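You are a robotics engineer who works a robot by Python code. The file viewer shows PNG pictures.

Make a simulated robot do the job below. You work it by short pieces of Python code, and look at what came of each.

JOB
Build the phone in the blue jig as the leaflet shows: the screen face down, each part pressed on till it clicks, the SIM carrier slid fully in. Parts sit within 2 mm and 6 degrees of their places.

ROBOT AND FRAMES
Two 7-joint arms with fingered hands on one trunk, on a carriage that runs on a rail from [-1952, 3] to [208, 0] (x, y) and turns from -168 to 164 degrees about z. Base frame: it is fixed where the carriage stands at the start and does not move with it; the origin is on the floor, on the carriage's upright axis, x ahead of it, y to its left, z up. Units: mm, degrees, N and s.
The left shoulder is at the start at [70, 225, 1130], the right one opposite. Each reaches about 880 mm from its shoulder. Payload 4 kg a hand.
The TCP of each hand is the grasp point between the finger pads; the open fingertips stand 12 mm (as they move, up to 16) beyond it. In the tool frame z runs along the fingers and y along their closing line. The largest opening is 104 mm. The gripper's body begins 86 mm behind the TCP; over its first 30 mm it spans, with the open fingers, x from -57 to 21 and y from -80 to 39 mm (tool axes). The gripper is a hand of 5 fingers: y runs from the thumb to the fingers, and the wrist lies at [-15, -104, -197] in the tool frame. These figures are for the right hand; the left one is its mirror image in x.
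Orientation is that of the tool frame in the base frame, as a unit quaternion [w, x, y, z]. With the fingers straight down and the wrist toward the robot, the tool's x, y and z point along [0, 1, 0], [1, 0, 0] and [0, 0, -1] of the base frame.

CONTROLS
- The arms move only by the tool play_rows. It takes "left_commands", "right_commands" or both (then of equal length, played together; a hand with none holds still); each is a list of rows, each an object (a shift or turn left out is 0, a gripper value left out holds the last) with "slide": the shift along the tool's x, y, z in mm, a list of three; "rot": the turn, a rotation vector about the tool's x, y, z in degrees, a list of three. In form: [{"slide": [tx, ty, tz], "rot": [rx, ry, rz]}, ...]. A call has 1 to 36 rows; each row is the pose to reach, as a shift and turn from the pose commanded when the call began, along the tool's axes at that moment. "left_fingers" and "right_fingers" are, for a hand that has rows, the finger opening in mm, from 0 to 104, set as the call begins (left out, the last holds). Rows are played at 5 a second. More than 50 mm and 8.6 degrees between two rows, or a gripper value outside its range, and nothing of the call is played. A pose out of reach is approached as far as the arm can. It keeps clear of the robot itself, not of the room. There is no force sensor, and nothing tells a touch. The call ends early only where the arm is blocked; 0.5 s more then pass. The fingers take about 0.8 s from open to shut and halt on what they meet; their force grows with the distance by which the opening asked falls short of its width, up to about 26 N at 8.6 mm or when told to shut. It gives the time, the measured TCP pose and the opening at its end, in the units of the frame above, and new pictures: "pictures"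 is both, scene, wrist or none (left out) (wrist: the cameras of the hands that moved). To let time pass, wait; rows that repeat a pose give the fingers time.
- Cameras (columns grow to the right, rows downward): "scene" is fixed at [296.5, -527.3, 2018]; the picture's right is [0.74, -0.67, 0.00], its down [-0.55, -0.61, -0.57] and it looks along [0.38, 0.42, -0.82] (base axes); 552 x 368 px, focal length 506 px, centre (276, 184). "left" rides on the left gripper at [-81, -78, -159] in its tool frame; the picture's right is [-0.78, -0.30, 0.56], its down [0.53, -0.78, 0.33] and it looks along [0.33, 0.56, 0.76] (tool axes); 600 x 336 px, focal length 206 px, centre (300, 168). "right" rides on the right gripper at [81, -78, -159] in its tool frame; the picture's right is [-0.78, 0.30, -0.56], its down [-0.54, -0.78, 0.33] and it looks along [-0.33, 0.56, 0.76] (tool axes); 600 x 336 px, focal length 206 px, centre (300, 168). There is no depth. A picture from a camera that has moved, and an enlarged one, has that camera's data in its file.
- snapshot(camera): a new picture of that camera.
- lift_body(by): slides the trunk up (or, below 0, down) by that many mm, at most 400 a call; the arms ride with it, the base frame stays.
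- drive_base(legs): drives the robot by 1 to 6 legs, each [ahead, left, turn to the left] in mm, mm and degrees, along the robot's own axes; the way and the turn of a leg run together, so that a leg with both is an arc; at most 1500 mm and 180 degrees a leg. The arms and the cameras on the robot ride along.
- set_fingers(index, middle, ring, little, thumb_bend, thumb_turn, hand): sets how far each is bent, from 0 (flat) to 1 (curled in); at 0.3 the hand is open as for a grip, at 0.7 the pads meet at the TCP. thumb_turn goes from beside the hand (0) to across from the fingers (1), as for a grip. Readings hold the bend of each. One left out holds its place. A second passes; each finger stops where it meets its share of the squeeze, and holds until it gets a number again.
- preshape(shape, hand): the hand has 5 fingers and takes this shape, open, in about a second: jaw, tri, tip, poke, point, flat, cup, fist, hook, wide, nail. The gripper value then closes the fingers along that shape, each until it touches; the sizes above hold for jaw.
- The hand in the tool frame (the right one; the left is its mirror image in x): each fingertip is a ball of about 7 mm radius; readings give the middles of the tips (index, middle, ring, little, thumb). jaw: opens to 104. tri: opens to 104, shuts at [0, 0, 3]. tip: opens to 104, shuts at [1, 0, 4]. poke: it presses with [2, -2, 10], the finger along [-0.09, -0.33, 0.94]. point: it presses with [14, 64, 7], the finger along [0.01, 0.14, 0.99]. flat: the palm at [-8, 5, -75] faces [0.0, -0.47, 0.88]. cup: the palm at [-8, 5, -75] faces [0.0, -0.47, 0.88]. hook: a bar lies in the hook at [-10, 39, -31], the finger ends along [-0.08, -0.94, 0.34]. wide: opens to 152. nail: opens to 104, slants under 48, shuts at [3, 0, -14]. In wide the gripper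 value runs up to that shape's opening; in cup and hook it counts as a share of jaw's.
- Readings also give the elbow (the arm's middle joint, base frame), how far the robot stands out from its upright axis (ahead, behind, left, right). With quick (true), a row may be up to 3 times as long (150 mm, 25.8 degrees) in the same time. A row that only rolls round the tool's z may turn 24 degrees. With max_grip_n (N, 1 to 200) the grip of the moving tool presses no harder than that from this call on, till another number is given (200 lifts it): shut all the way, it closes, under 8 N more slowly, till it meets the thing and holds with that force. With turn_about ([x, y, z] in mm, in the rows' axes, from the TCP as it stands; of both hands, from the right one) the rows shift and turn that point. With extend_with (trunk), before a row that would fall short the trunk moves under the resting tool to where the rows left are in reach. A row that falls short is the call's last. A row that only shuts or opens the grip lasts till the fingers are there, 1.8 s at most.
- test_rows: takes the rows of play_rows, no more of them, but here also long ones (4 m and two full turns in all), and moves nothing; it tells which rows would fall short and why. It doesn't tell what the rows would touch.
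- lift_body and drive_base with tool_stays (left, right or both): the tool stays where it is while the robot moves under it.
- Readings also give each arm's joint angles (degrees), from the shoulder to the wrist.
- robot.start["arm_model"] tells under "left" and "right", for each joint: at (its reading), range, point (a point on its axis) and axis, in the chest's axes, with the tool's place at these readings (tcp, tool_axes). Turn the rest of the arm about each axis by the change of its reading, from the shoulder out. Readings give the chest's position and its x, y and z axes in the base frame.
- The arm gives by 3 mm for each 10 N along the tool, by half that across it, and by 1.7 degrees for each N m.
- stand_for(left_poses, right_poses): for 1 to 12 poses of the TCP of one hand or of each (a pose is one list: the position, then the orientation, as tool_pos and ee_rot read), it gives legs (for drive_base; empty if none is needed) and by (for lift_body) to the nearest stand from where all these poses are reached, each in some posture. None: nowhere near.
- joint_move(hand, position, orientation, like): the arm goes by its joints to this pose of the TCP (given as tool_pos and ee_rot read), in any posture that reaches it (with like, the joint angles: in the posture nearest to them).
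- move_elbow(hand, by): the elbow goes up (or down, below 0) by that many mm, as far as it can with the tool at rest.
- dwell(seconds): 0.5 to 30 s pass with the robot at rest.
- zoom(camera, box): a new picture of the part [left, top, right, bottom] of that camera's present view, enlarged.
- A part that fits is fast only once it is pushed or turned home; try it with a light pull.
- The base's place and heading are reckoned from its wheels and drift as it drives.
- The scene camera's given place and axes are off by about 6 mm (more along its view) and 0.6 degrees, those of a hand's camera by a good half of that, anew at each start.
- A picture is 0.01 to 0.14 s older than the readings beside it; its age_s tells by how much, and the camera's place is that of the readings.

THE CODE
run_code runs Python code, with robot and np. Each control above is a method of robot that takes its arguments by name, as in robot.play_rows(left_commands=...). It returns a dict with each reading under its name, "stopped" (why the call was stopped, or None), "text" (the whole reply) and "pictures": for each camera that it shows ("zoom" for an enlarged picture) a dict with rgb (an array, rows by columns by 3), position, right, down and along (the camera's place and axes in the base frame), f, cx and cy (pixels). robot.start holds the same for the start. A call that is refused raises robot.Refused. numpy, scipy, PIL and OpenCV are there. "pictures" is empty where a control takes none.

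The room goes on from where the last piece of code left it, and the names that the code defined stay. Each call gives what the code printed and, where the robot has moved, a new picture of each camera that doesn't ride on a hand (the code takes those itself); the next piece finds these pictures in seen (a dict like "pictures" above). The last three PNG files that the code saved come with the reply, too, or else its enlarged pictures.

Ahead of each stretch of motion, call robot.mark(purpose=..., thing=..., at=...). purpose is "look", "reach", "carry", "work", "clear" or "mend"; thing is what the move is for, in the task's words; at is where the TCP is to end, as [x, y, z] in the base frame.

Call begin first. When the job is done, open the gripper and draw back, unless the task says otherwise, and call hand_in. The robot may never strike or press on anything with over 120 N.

Request:
begin()

```text
The code runs in /workdir/runs/start0.
t: 0.0
left_tool_pos: [576.1, 237.1, 1116.8]
left_ee_rot: [0.001, 0.708, 0.707, -0.001]
left_grip_width: 103.3
left_shape: jaw
left_bend: [0.3, 0.3, 0.3, 0.3, 0.3, 0.97]
left_fingertips: [[-6.4, 58.2, 2.6], [10.4, 59.1, 4.0], [27.8, 60.3, -0.1], [43.1, 56.9, -18.5], [0.1, -59.8, 1.3]]
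left_joint angles: [84.7, 45.4, -49.0, 102.9, 63.6, -103.1, 43.9]
left_elbow: [320.4, 458.1, 1117.1]
right_tool_pos: [536.8, -328.3, 1113.0]
right_ee_rot: [0.0, 0.707, 0.707, -0.001]
right_grip_width: 103.5
right_shape: jaw
right_bend: [0.3, 0.3, 0.3, 0.3, 0.3, 0.97]
right_fingertips: [[6.2, 57.5, 3.1], [-10.8, 58.5, 3.5], [-27.7, 59.1, 0.2], [-42.5, 56.6, -18.8], [-0.2, -59.3, 2.0]]
right_joint angles: [80.7, 61.2, -44.3, 107.7, -108.7, 98.9, -143.6]
right_elbow: [246.1, -516.3, 1117.0]
trunk travel left (down, up): [-625.0, 315.0]
robot x, y, heading: [-1.5, -3.3, -0.1]
stands out: [652.0, 2173.0, 538.0, 595.0]
chest position: [0.6, 1.1, 1129.6]
chest axes: [[1.0, 0.0, 0.0], [0.0, 1.0, 0.0], [0.0, 0.0, 1.0]]
at 0 s; pictures: scene
```

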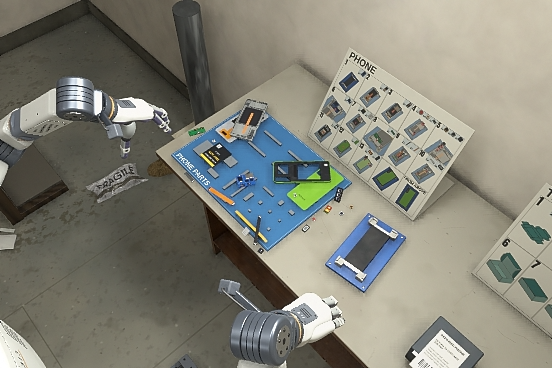

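```python
from PIL import Image
import os
print(robot.start.keys())
print(robot.start['text'][:3000])
def save(p,name,s=1):
    im=Image.fromarray(np.asarray(p['rgb']).astype('uint8'))
    if s!=1: im=im.resize((im.width*s,im.height*s),Image.LANCZOS)
    im.save(name); return name
r=robot.zoom(camera='scene',box=[300,40,480,220])
print(r.keys(), r['pictures'].keys())
p=r['pictures']['zoom']; print({k:(v if k!='rgb' else v.shape) for k,v in p.items()})
save(p,'leaf.png')
r=robot.zoom(camera='scene',box=[165,90,365,260]);save(r['pictures']['zoom'],'mat.png')
r=robot.zoom(camera='scene',box=[290,180,420,300]);save(r['pictures']['zoom'],'jig.png')
```

```text
dict_keys(['stopped', 'text', 't', 'left_tool_pos', 'left_ee_rot', 'left_grip_width', 'left_shape', 'left_bend', 'left_fingertips', 'left_joint angles', 'left_elbow', 'right_tool_pos', 'right_ee_rot', 'right_grip_width', 'right_shape', 'right_bend', 'right_fingertips', 'right_joint angles', 'right_elbow', 'trunk travel left (down, up)', 'robot x, y, heading', 'stands out', 'chest position', 'chest axes', 'pictures', 'arm_model'])
t: 0.0
left_tool_pos: [576.1, 237.1, 1116.8]
left_ee_rot: [0.001, 0.708, 0.707, -0.001]
left_grip_width: 103.3
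left_shape: jaw
left_bend: [0.3, 0.3, 0.3, 0.3, 0.3, 0.97]
left_fingertips: [[-6.4, 58.2, 2.6], [10.4, 59.1, 4.0], [27.8, 60.3, -0.1], [43.1, 56.9, -18.5], [0.1, -59.8, 1.3]]
left_joint angles: [84.7, 45.4, -49.0, 102.9, 63.6, -103.1, 43.9]
left_elbow: [320.4, 458.1, 1117.1]
right_tool_pos: [536.8, -328.3, 1113.0]
right_ee_rot: [0.0, 0.707, 0.707, -0.001]
right_grip_width: 103.5
right_shape: jaw
right_bend: [0.3, 0.3, 0.3, 0.3, 0.3, 0.97]
right_fingertips: [[6.2, 57.5, 3.1], [-10.8, 58.5, 3.5], [-27.7, 59.1, 0.2], [-42.5, 56.6, -18.8], [-0.2, -59.3, 2.0]]
right_joint angles: [80.7, 61.2, -44.3, 107.7, -108.7, 98.9, -143.6]
right_elbow: [246.1, -516.3, 1117.0]
trunk travel left (down, up): [-625.0, 315.0]
robot x, y, heading: [-1.5, -3.3, -0.1]
stands out: [652.0, 2173.0, 538.0, 595.0]
chest position: [0.6, 1.1, 1129.6]
chest axes: [[1.0, 0.0, 0.0], [0.0, 1.0, 0.0], [0.0, 0.0, 1.0]]
dict_keys(['stopped', 'text', '2.04 times; it has an f, cx and cy of its own', 'pictures']) dict_keys(['zoom'])
{'position': array([ 296.5, -527.3, 2018. ]), 'right': array([ 0.7399, -0.6727,  0.    ]), 'down': array([-0.5546, -0.61  , -0.5659]), 'along': array([ 0.3807,  0.4187, -0.8245]), 'f': 1033.5, 'cx': 42.9, 'cy': 294.4, 'age_s': 0.083, 'rgb': (368, 552, 3)}
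at 0 s; pictures: leaf.png, mat.png, jig.png
```

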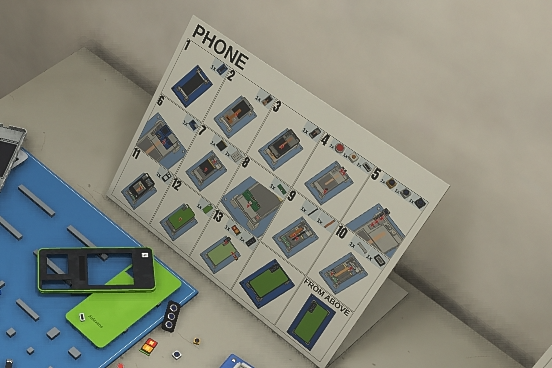

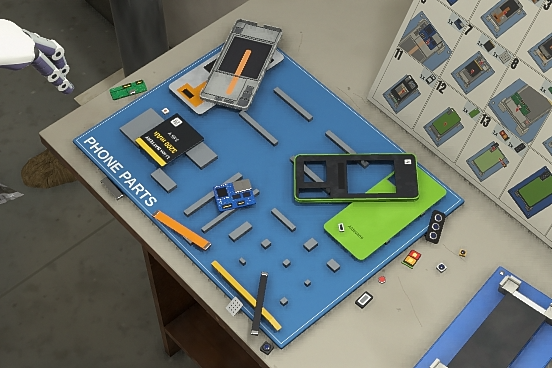

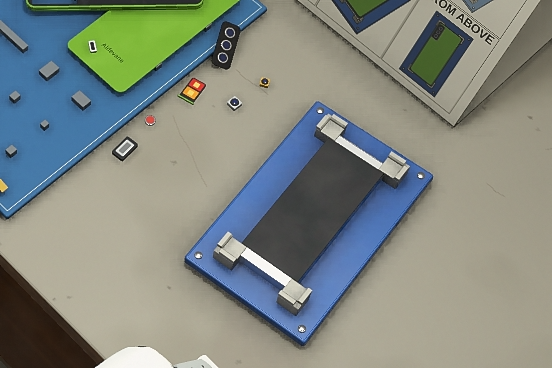

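```python
import cv2
def zoomp(box,cam='scene'):
    r=robot.zoom(camera=cam,box=box); return r['pictures']['zoom']
S0=robot.snapshot(camera='scene')['pictures']['scene']
print({k:(v if k!='rgb' else v.shape) for k,v in S0.items()})
def mosaic(x0,y0,x1,y1,cam='scene',k=6,W=552,H=368,n=1):
    # 6x mosaic
    bw,bh=W//k,H//k
    out=np.zeros(((y1-y0)*k,(x1-x0)*k,3),np.float32); wt=np.zeros(out.shape[:2],np.float32)
    base=robot.snapshot(camera=cam)['pictures'][cam]
    xs=list(range(x0,x1,bw-6)); ys=list(range(y0,y1,bh-6))
    for y in ys:
        for x in xs:
            xx=min(x,W-bw); yy=min(y,H-bh)
            for _ in range(n):
                p=zoomp([xx,yy,xx+bw,yy+bh],cam)
                s=p['f']/base['f']
                # out px u -> base px = x0+u/k ; zoom px = (base-cx)*s+cxz
                M=np.array([[s/k,0,(x0-base['cx'])*s+p['cx']+0.5*s/k-0.5],[0,s/k,(y0-base['cy'])*s+p['cy']+0.5*s/k-0.5]])
                im=cv2.warpAffine(p['rgb'].astype(np.float32),M,(out.shape[1],out.shape[0]),flags=cv2.INTER_LINEAR|cv2.WARP_INVERSE_MAP)
                m=np.zeros(p['rgb'].shape[:2],np.float32); m[2:-2,2:-2]=1
                m=cv2.warpAffine(m,M,(out.shape[1],out.shape[0]),flags=cv2.INTER_NEAREST|cv2.WARP_INVERSE_MAP)
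                out+=im*m[...,None]; wt+=m
    out/=np.maximum(wt,1e-6)[...,None]
    q=dict(base); q['rgb']=np.clip(out,0,255).astype(np.uint8); q['f']=base['f']*k; q['cx']=(base['cx']-x0)*k; q['cy']=(base['cy']-y0)*k
    return q
import time
t=time.time()
L=mosaic(300,40,480,225); print(time.time()-t)
save(L,'leaf.png')
```

```text
{'position': array([ 296.5, -527.3, 2018. ]), 'right': array([ 0.7399, -0.6727,  0.    ]), 'down': array([-0.5546, -0.61  , -0.5659]), 'along': array([ 0.3807,  0.4187, -0.8245]), 'f': 505.5, 'cx': 276.0, 'cy': 184.0, 'age_s': 0.083, 'rgb': (368, 552, 3)}
8.610729694366455
at 0 s; pictures: leaf.png
```

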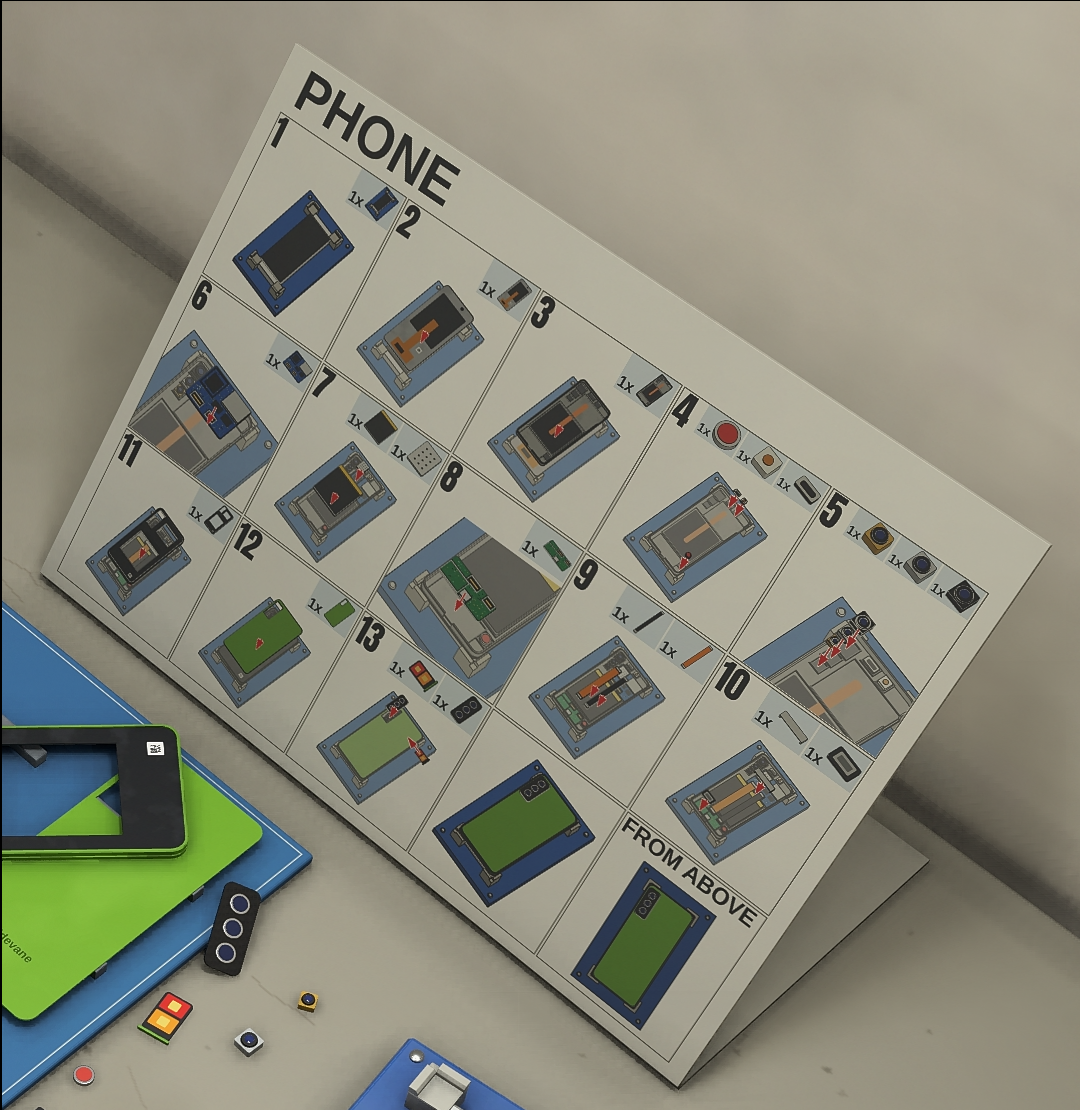

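```python
L=mosaic(300,40,480,225,n=3)
src=np.float32([[296,44],[1051,546],[680,1088],[42,579]])
Wd,Hd=2400,1700
Hm=cv2.getPerspectiveTransform(src,np.float32([[0,0],[Wd,0],[Wd,Hd],[0,Hd]]))
LR=cv2.warpPerspective(L['rgb'],Hm,(Wd,Hd),flags=cv2.INTER_CUBIC)
LR=np.clip(LR.astype(float)*1.4,0,255).astype('uint8')
Image.fromarray(LR[150:720,0:1450]).save('a.png')
Image.fromarray(LR[150:720,1400:2400]).save('b.png')
Image.fromarray(LR[650:1200,0:1450]).save('c.png')
```

```text
at 0 s; pictures: a.png, b.png, c.png
```

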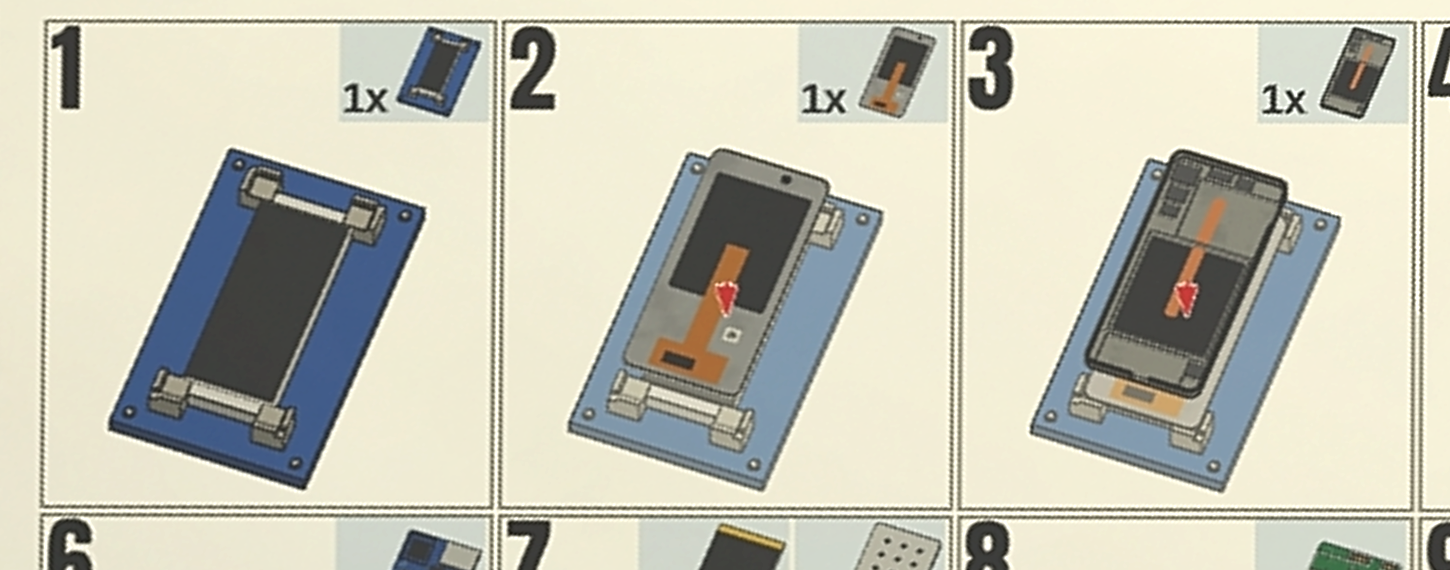

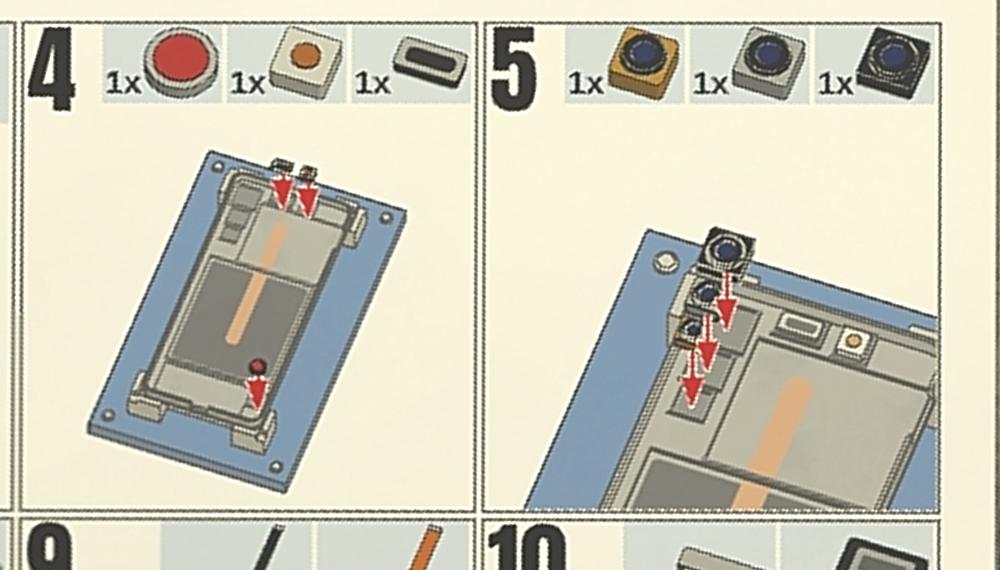

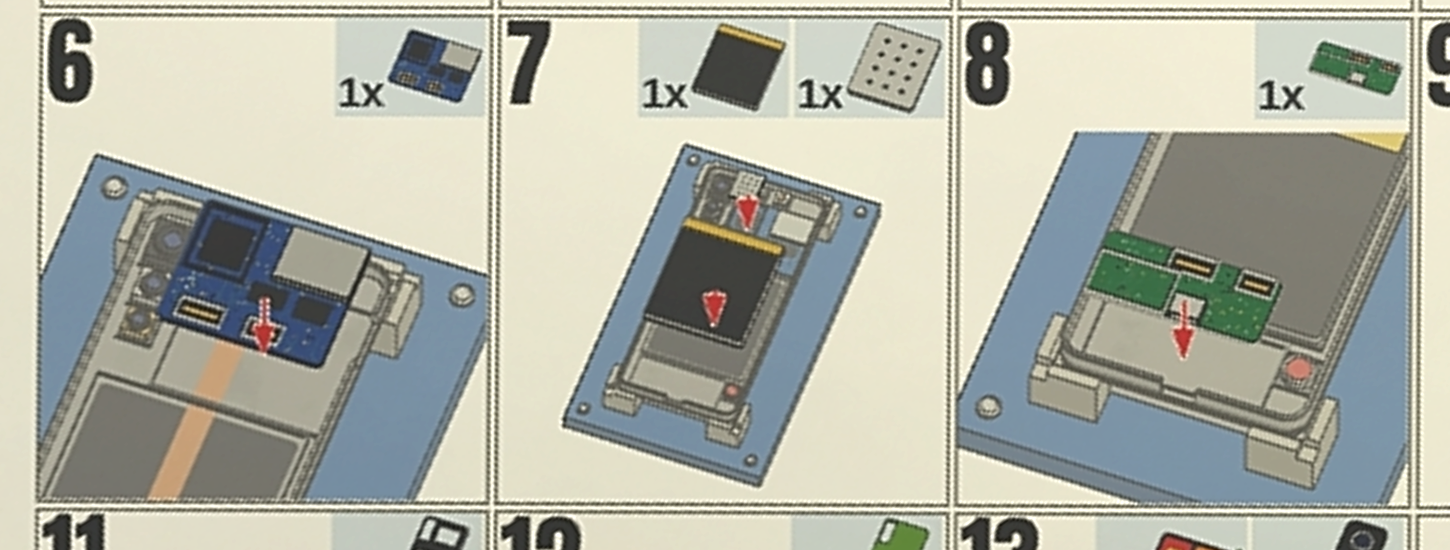

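```python
def up(a,s): return cv2.resize(a,None,fx=s,fy=s,interpolation=cv2.INTER_CUBIC)
Image.fromarray(up(LR[650:1170,1400:2400],1.5)).save('a.png')
Image.fromarray(up(LR[1150:1680,0:1450],1.2)).save('b.png')
Image.fromarray(up(LR[1150:1680,1400:2400],1.5)).save('c.png')
```

```text
at 0 s; pictures: a.png, b.png, c.png
```

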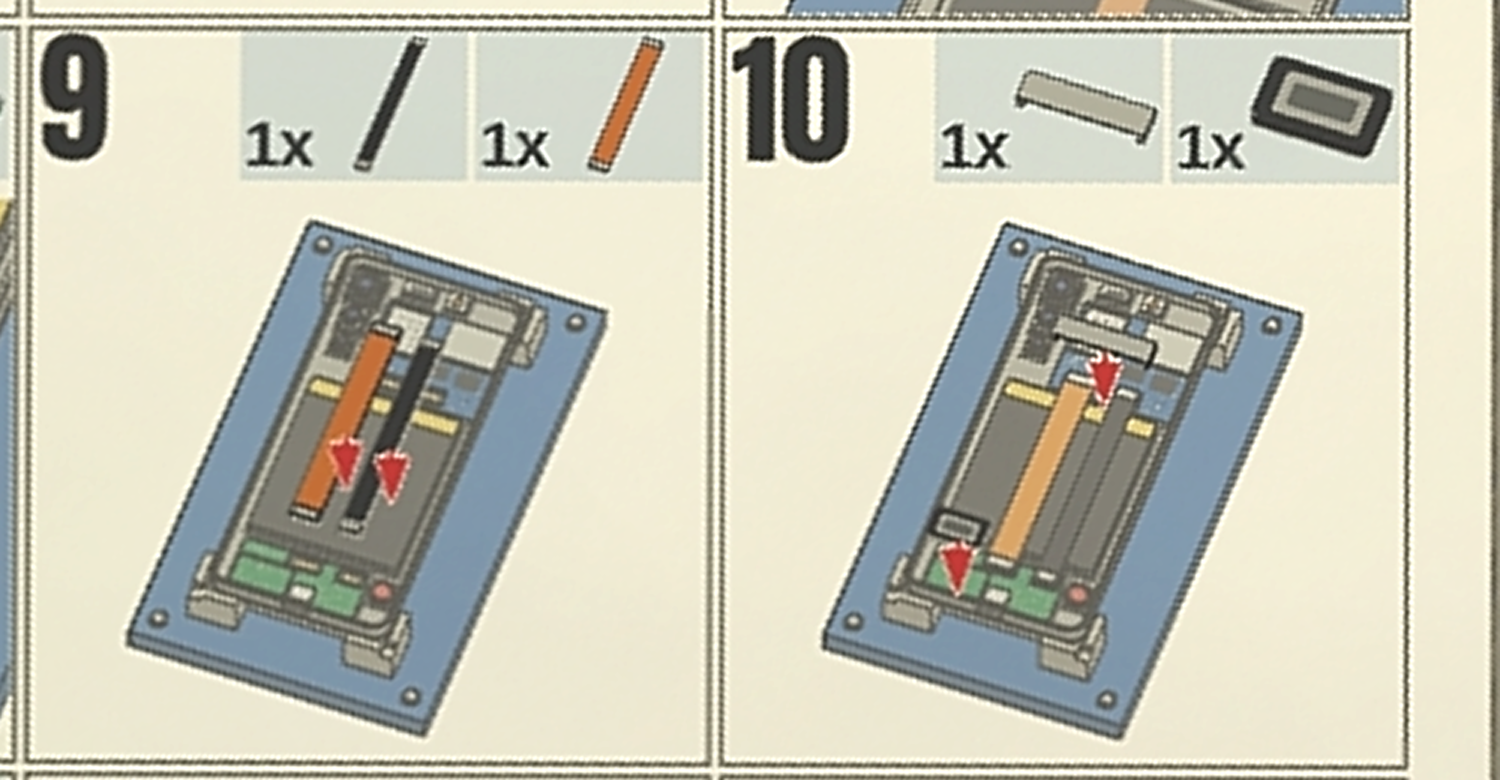

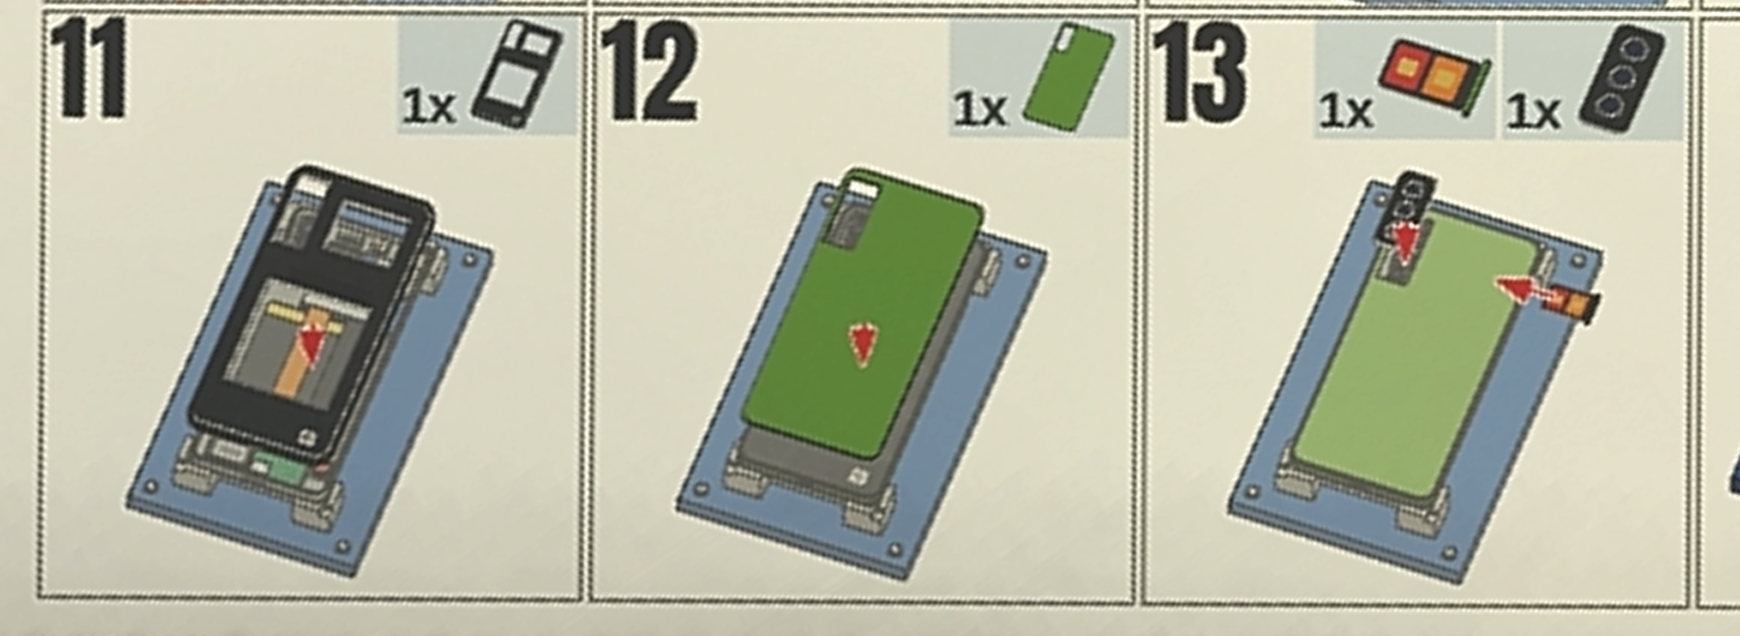

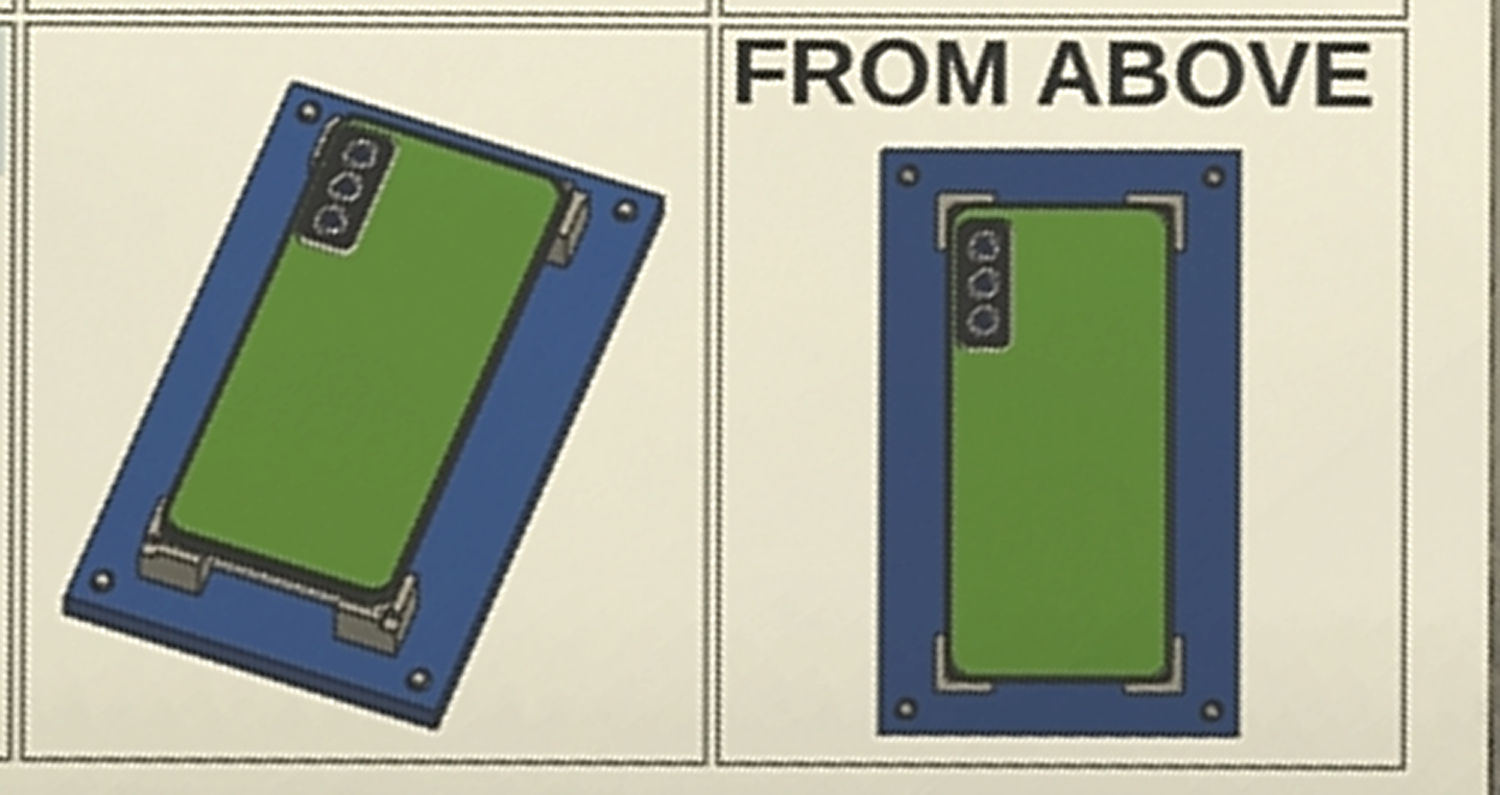

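```python
M0=mosaic(165,90,420,300,n=2)
save(M0,'a.png')
```

```text
at 0 s; pictures: a.png
```

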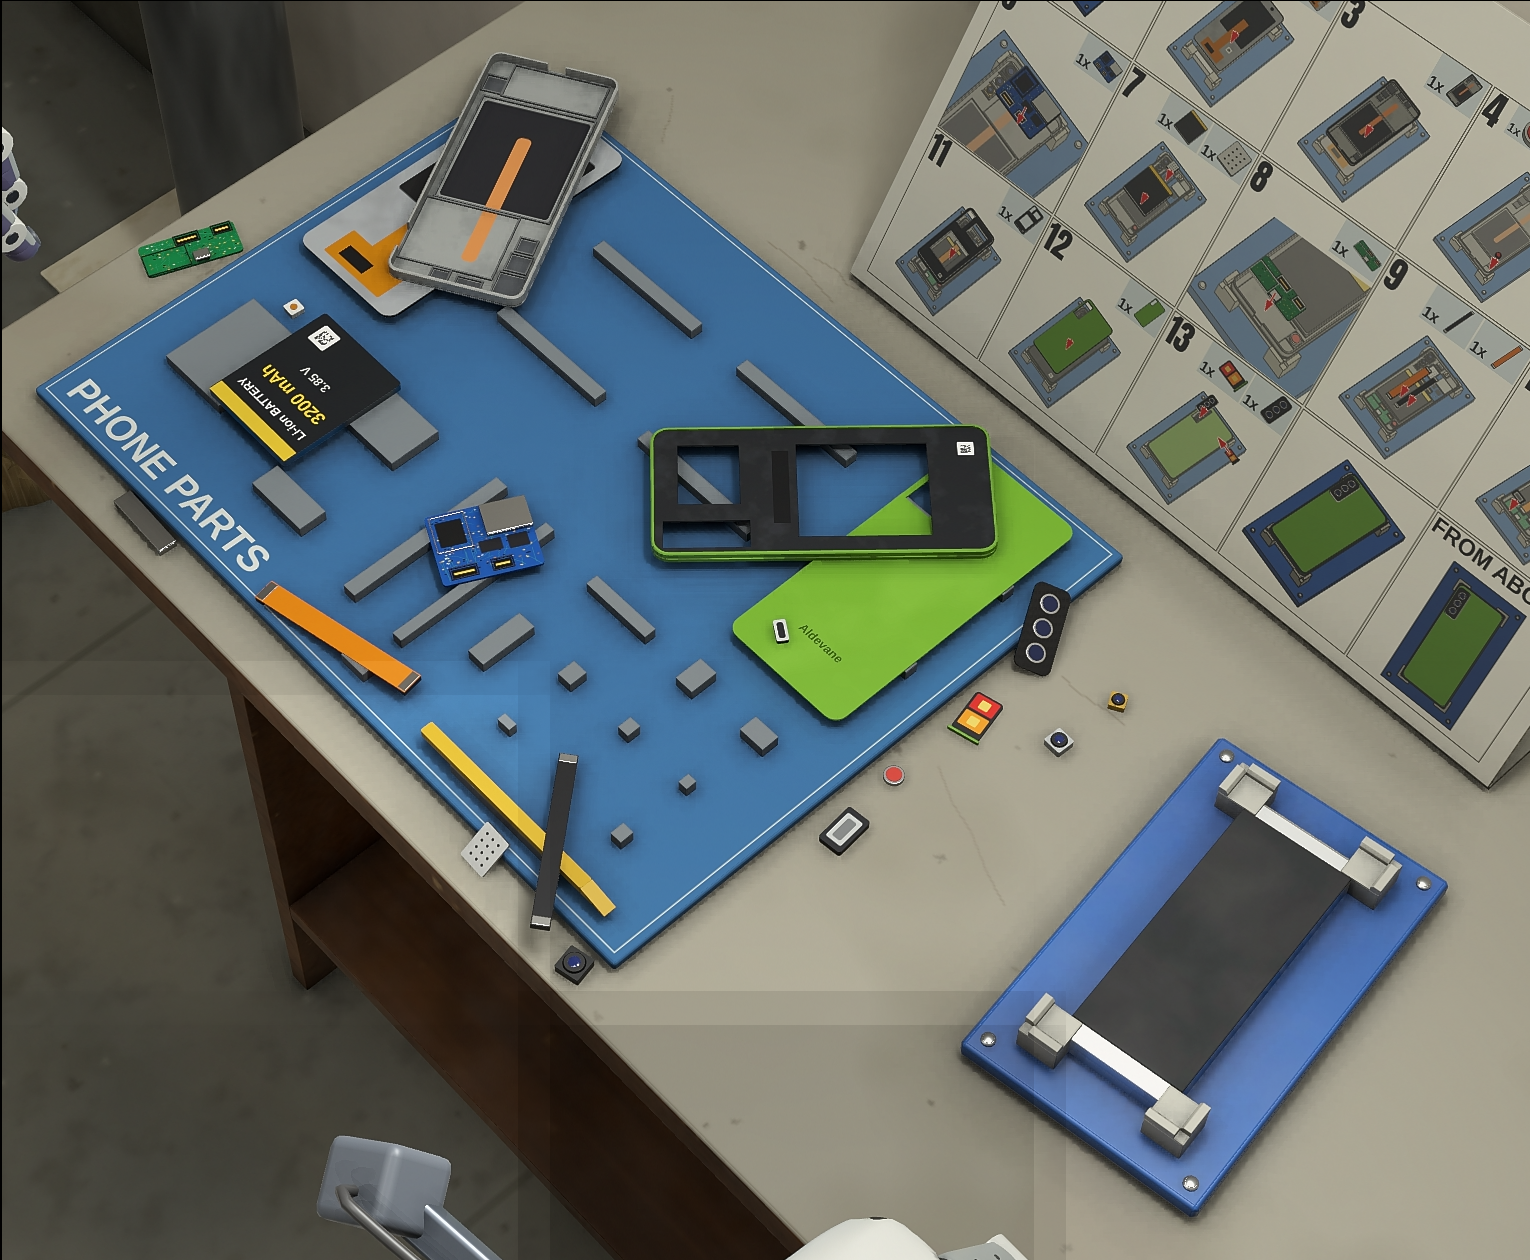

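```python
PL=robot.snapshot(camera='left')['pictures']['left']; PR=robot.snapshot(camera='right')['pictures']['right']
save(PL,'a.png',2); save(PR,'b.png',2)
for p in (PL,PR): print({k:(v if k!='rgb' else v.shape) for k,v in p.items()})
print(robot.start['arm_model'])
```

```text
{'position': array([ 497.4,  157.2, 1276.9]), 'right': array([-0.2962, -0.7761, -0.5567]), 'down': array([-0.7771,  0.5347, -0.332 ]), 'along': array([ 0.5553,  0.3343, -0.7616]), 'f': 206.2, 'cx': 300.0, 'cy': 168.0, 'age_s': 0.089, 'rgb': (336, 600, 3)}
{'position': array([ 459.1, -247.8, 1271.3]), 'right': array([ 0.2964, -0.776 ,  0.5568]), 'down': array([-0.7761, -0.5354, -0.3331]), 'along': array([ 0.5566, -0.3334, -0.761 ]), 'f': 206.2, 'cx': 300.0, 'cy': 168.0, 'age_s': 0.077, 'rgb': (336, 600, 3)}
{'left': {'at': [84.69, 45.45, -48.96, 102.89, 63.62, -103.06, 43.86], 'range': [[-66.0, 170.0], [-23.0, 147.0], [-147.0, 147.0], [2.0, 144.0], [-164.0, 164.0], [-115.0, 115.0], [-172.0, 172.0]], 'point': [[70.0, 155.0, 0.0], [70.0, 225.0, 0.0], [141.2, 297.7, -6.6], [319.4, 456.7, -10.0], [379.2, 399.1, 53.2], [471.7, 252.3, 184.5], [504.8, 252.3, 140.6]], 'axis': [[0.0, -1.0, 0.0], [0.0925, 0.0, 0.9957], [-0.6985, -0.7126, 0.0649], [0.396, -0.4606, -0.7944], [-0.4251, 0.6748, -0.6032], [-0.5532, -0.7212, -0.4169], [-0.6018, 0.0, 0.7986]], 'slides': [False, False, False, False, False, False, False], 'tcp': [576.2, 237.3, -12.8], 'tool_axes': [[-0.0001, 1.0, -0.0001], [1.0, 0.0001, 0.0], [0.0, -0.0001, -1.0]]}, 'right': {'at': [80.66, 61.2, -44.35, 107.69, -108.68, 98.85, -143.56], 'range': [[-66.0, 170.0], [-23.0, 147.0], [-147.0, 147.0], [2.0, 144.0], [-164.0, 164.0], [-115.0, 115.0], [-172.0, 172.0]], 'point': [[70.0, -155.0, 0.0], [70.0, -225.0, 0.0], [118.5, -314.4, -8.0], [246.0, -516.2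, -14.5], [315.0, -470.7, 49.3], [432.9, -343.0, 180.2], [466.0, -342.9, 136.2]], 'axis': [[0.0, -1.0, 0.0], [-0.1623, 0.0, -0.9867], [0.4754, -0.8763, -0.0782], [-0.5049, -0.3446, 0.7914], [0.5419, 0.5871, 0.6013], [-0.4748, 0.8043, -0.3574], [0.6018, 0.0003, -0.7986]], 'slides': [False, False, False, False, False, False, False], 'tcp': [537.3, -327.9, -17.1], 'tool_axes': [[-0.0005, 1.0, 0.0001], [1.0, 0.0005, 0.0], [0.0, 0.0001, -1.0]]}}
at 0 s; pictures: a.png, b.png
```

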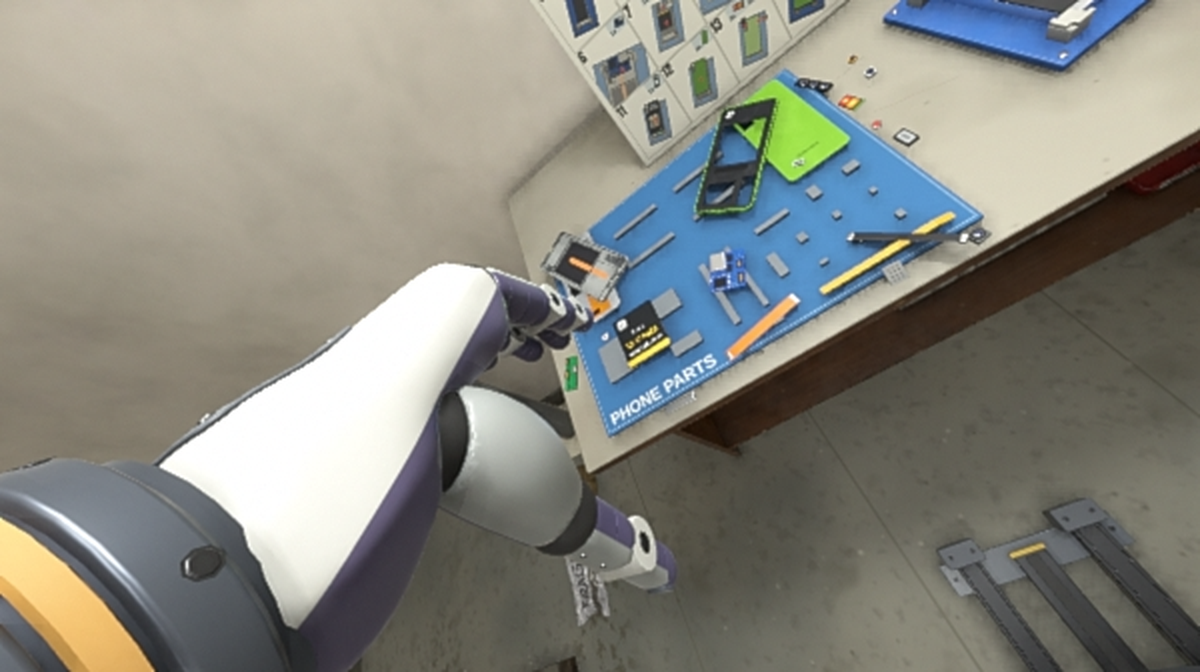

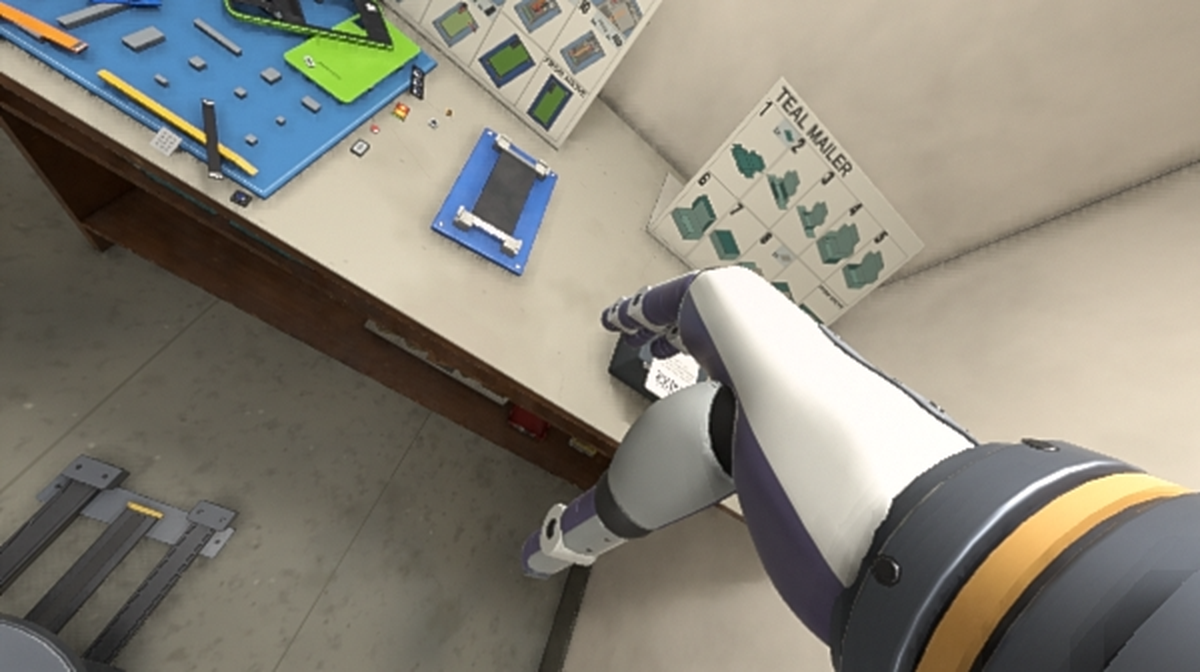

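```python
def mosaic(x0,y0,x1,y1,cam='scene',k=6,n=1):
    W,H=(552,368) if cam=='scene' else (600,336)
    bw,bh=W/k,H/k
    bw=int(round(bw)); bh=int(bh)
    out=np.zeros(((y1-y0)*k,(x1-x0)*k,3),np.float32); wt=np.zeros(out.shape[:2],np.float32)
    rr=robot.snapshot(camera=cam); base=rr['pictures'][cam]
    def starts(a,b,w,Mx):
        if b-a<=w-1: return [int(np.clip((a+b-w)//2,0,Mx-w))]
        m=int(np.ceil((b-a+2-w)/(w-5)))+1
        return [int(np.clip(round(v),0,Mx-w)) for v in np.linspace(a-1,b+1-w,m)]
    for y in starts(y0,y1,bh,H):
        for x in starts(x0,x1,bw,W):
            for _ in range(n):
                p=zoomp([x,y,x+bw,y+bh],cam)
                s=p['f']/base['f']
                M=np.array([[s/k,0,(x0-base['cx'])*s+p['cx']+0.5*s/k-0.5],[0,s/k,(y0-base['cy'])*s+p['cy']+0.5*s/k-0.5]])
                im=cv2.warpAffine(p['rgb'].astype(np.float32),M,(out.shape[1],out.shape[0]),flags=cv2.INTER_CUBIC|cv2.WARP_INVERSE_MAP,borderMode=cv2.BORDER_REPLICATE)
                hh,ww=p['rgb'].shape[:2]
                m=np.minimum.outer(np.minimum(np.arange(hh),np.arange(hh)[::-1]),np.minimum(np.arange(ww),np.arange(ww)[::-1])).astype(np.float32)
                m=np.clip(m-1,0,30)
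                m=cv2.warpAffine(m,M,(out.shape[1],out.shape[0]),flags=cv2.INTER_NEAREST|cv2.WARP_INVERSE_MAP)
                out+=im*m[...,None]; wt+=m
    out/=np.maximum(wt,1e-6)[...,None]
    q=dict(base); q['rgb']=np.clip(out,0,255).astype(np.uint8); q['f']=base['f']*k; q['cx']=(base['cx']-x0)*k; q['cy']=(base['cy']-y0)*k; q['cam']=cam
    return q
M0['cam']='scene'
ML0=mosaic(260,0,580,230,'left'); MR0=mosaic(0,0,300,150,'right')
save(ML0,'a.png'); save(MR0,'b.png')
print(robot.snapshot(camera='left').keys())
```

```text
dict_keys(['stopped', 'text', 'taken', 'pictures'])
at 0 s; pictures: a.png, b.png
```

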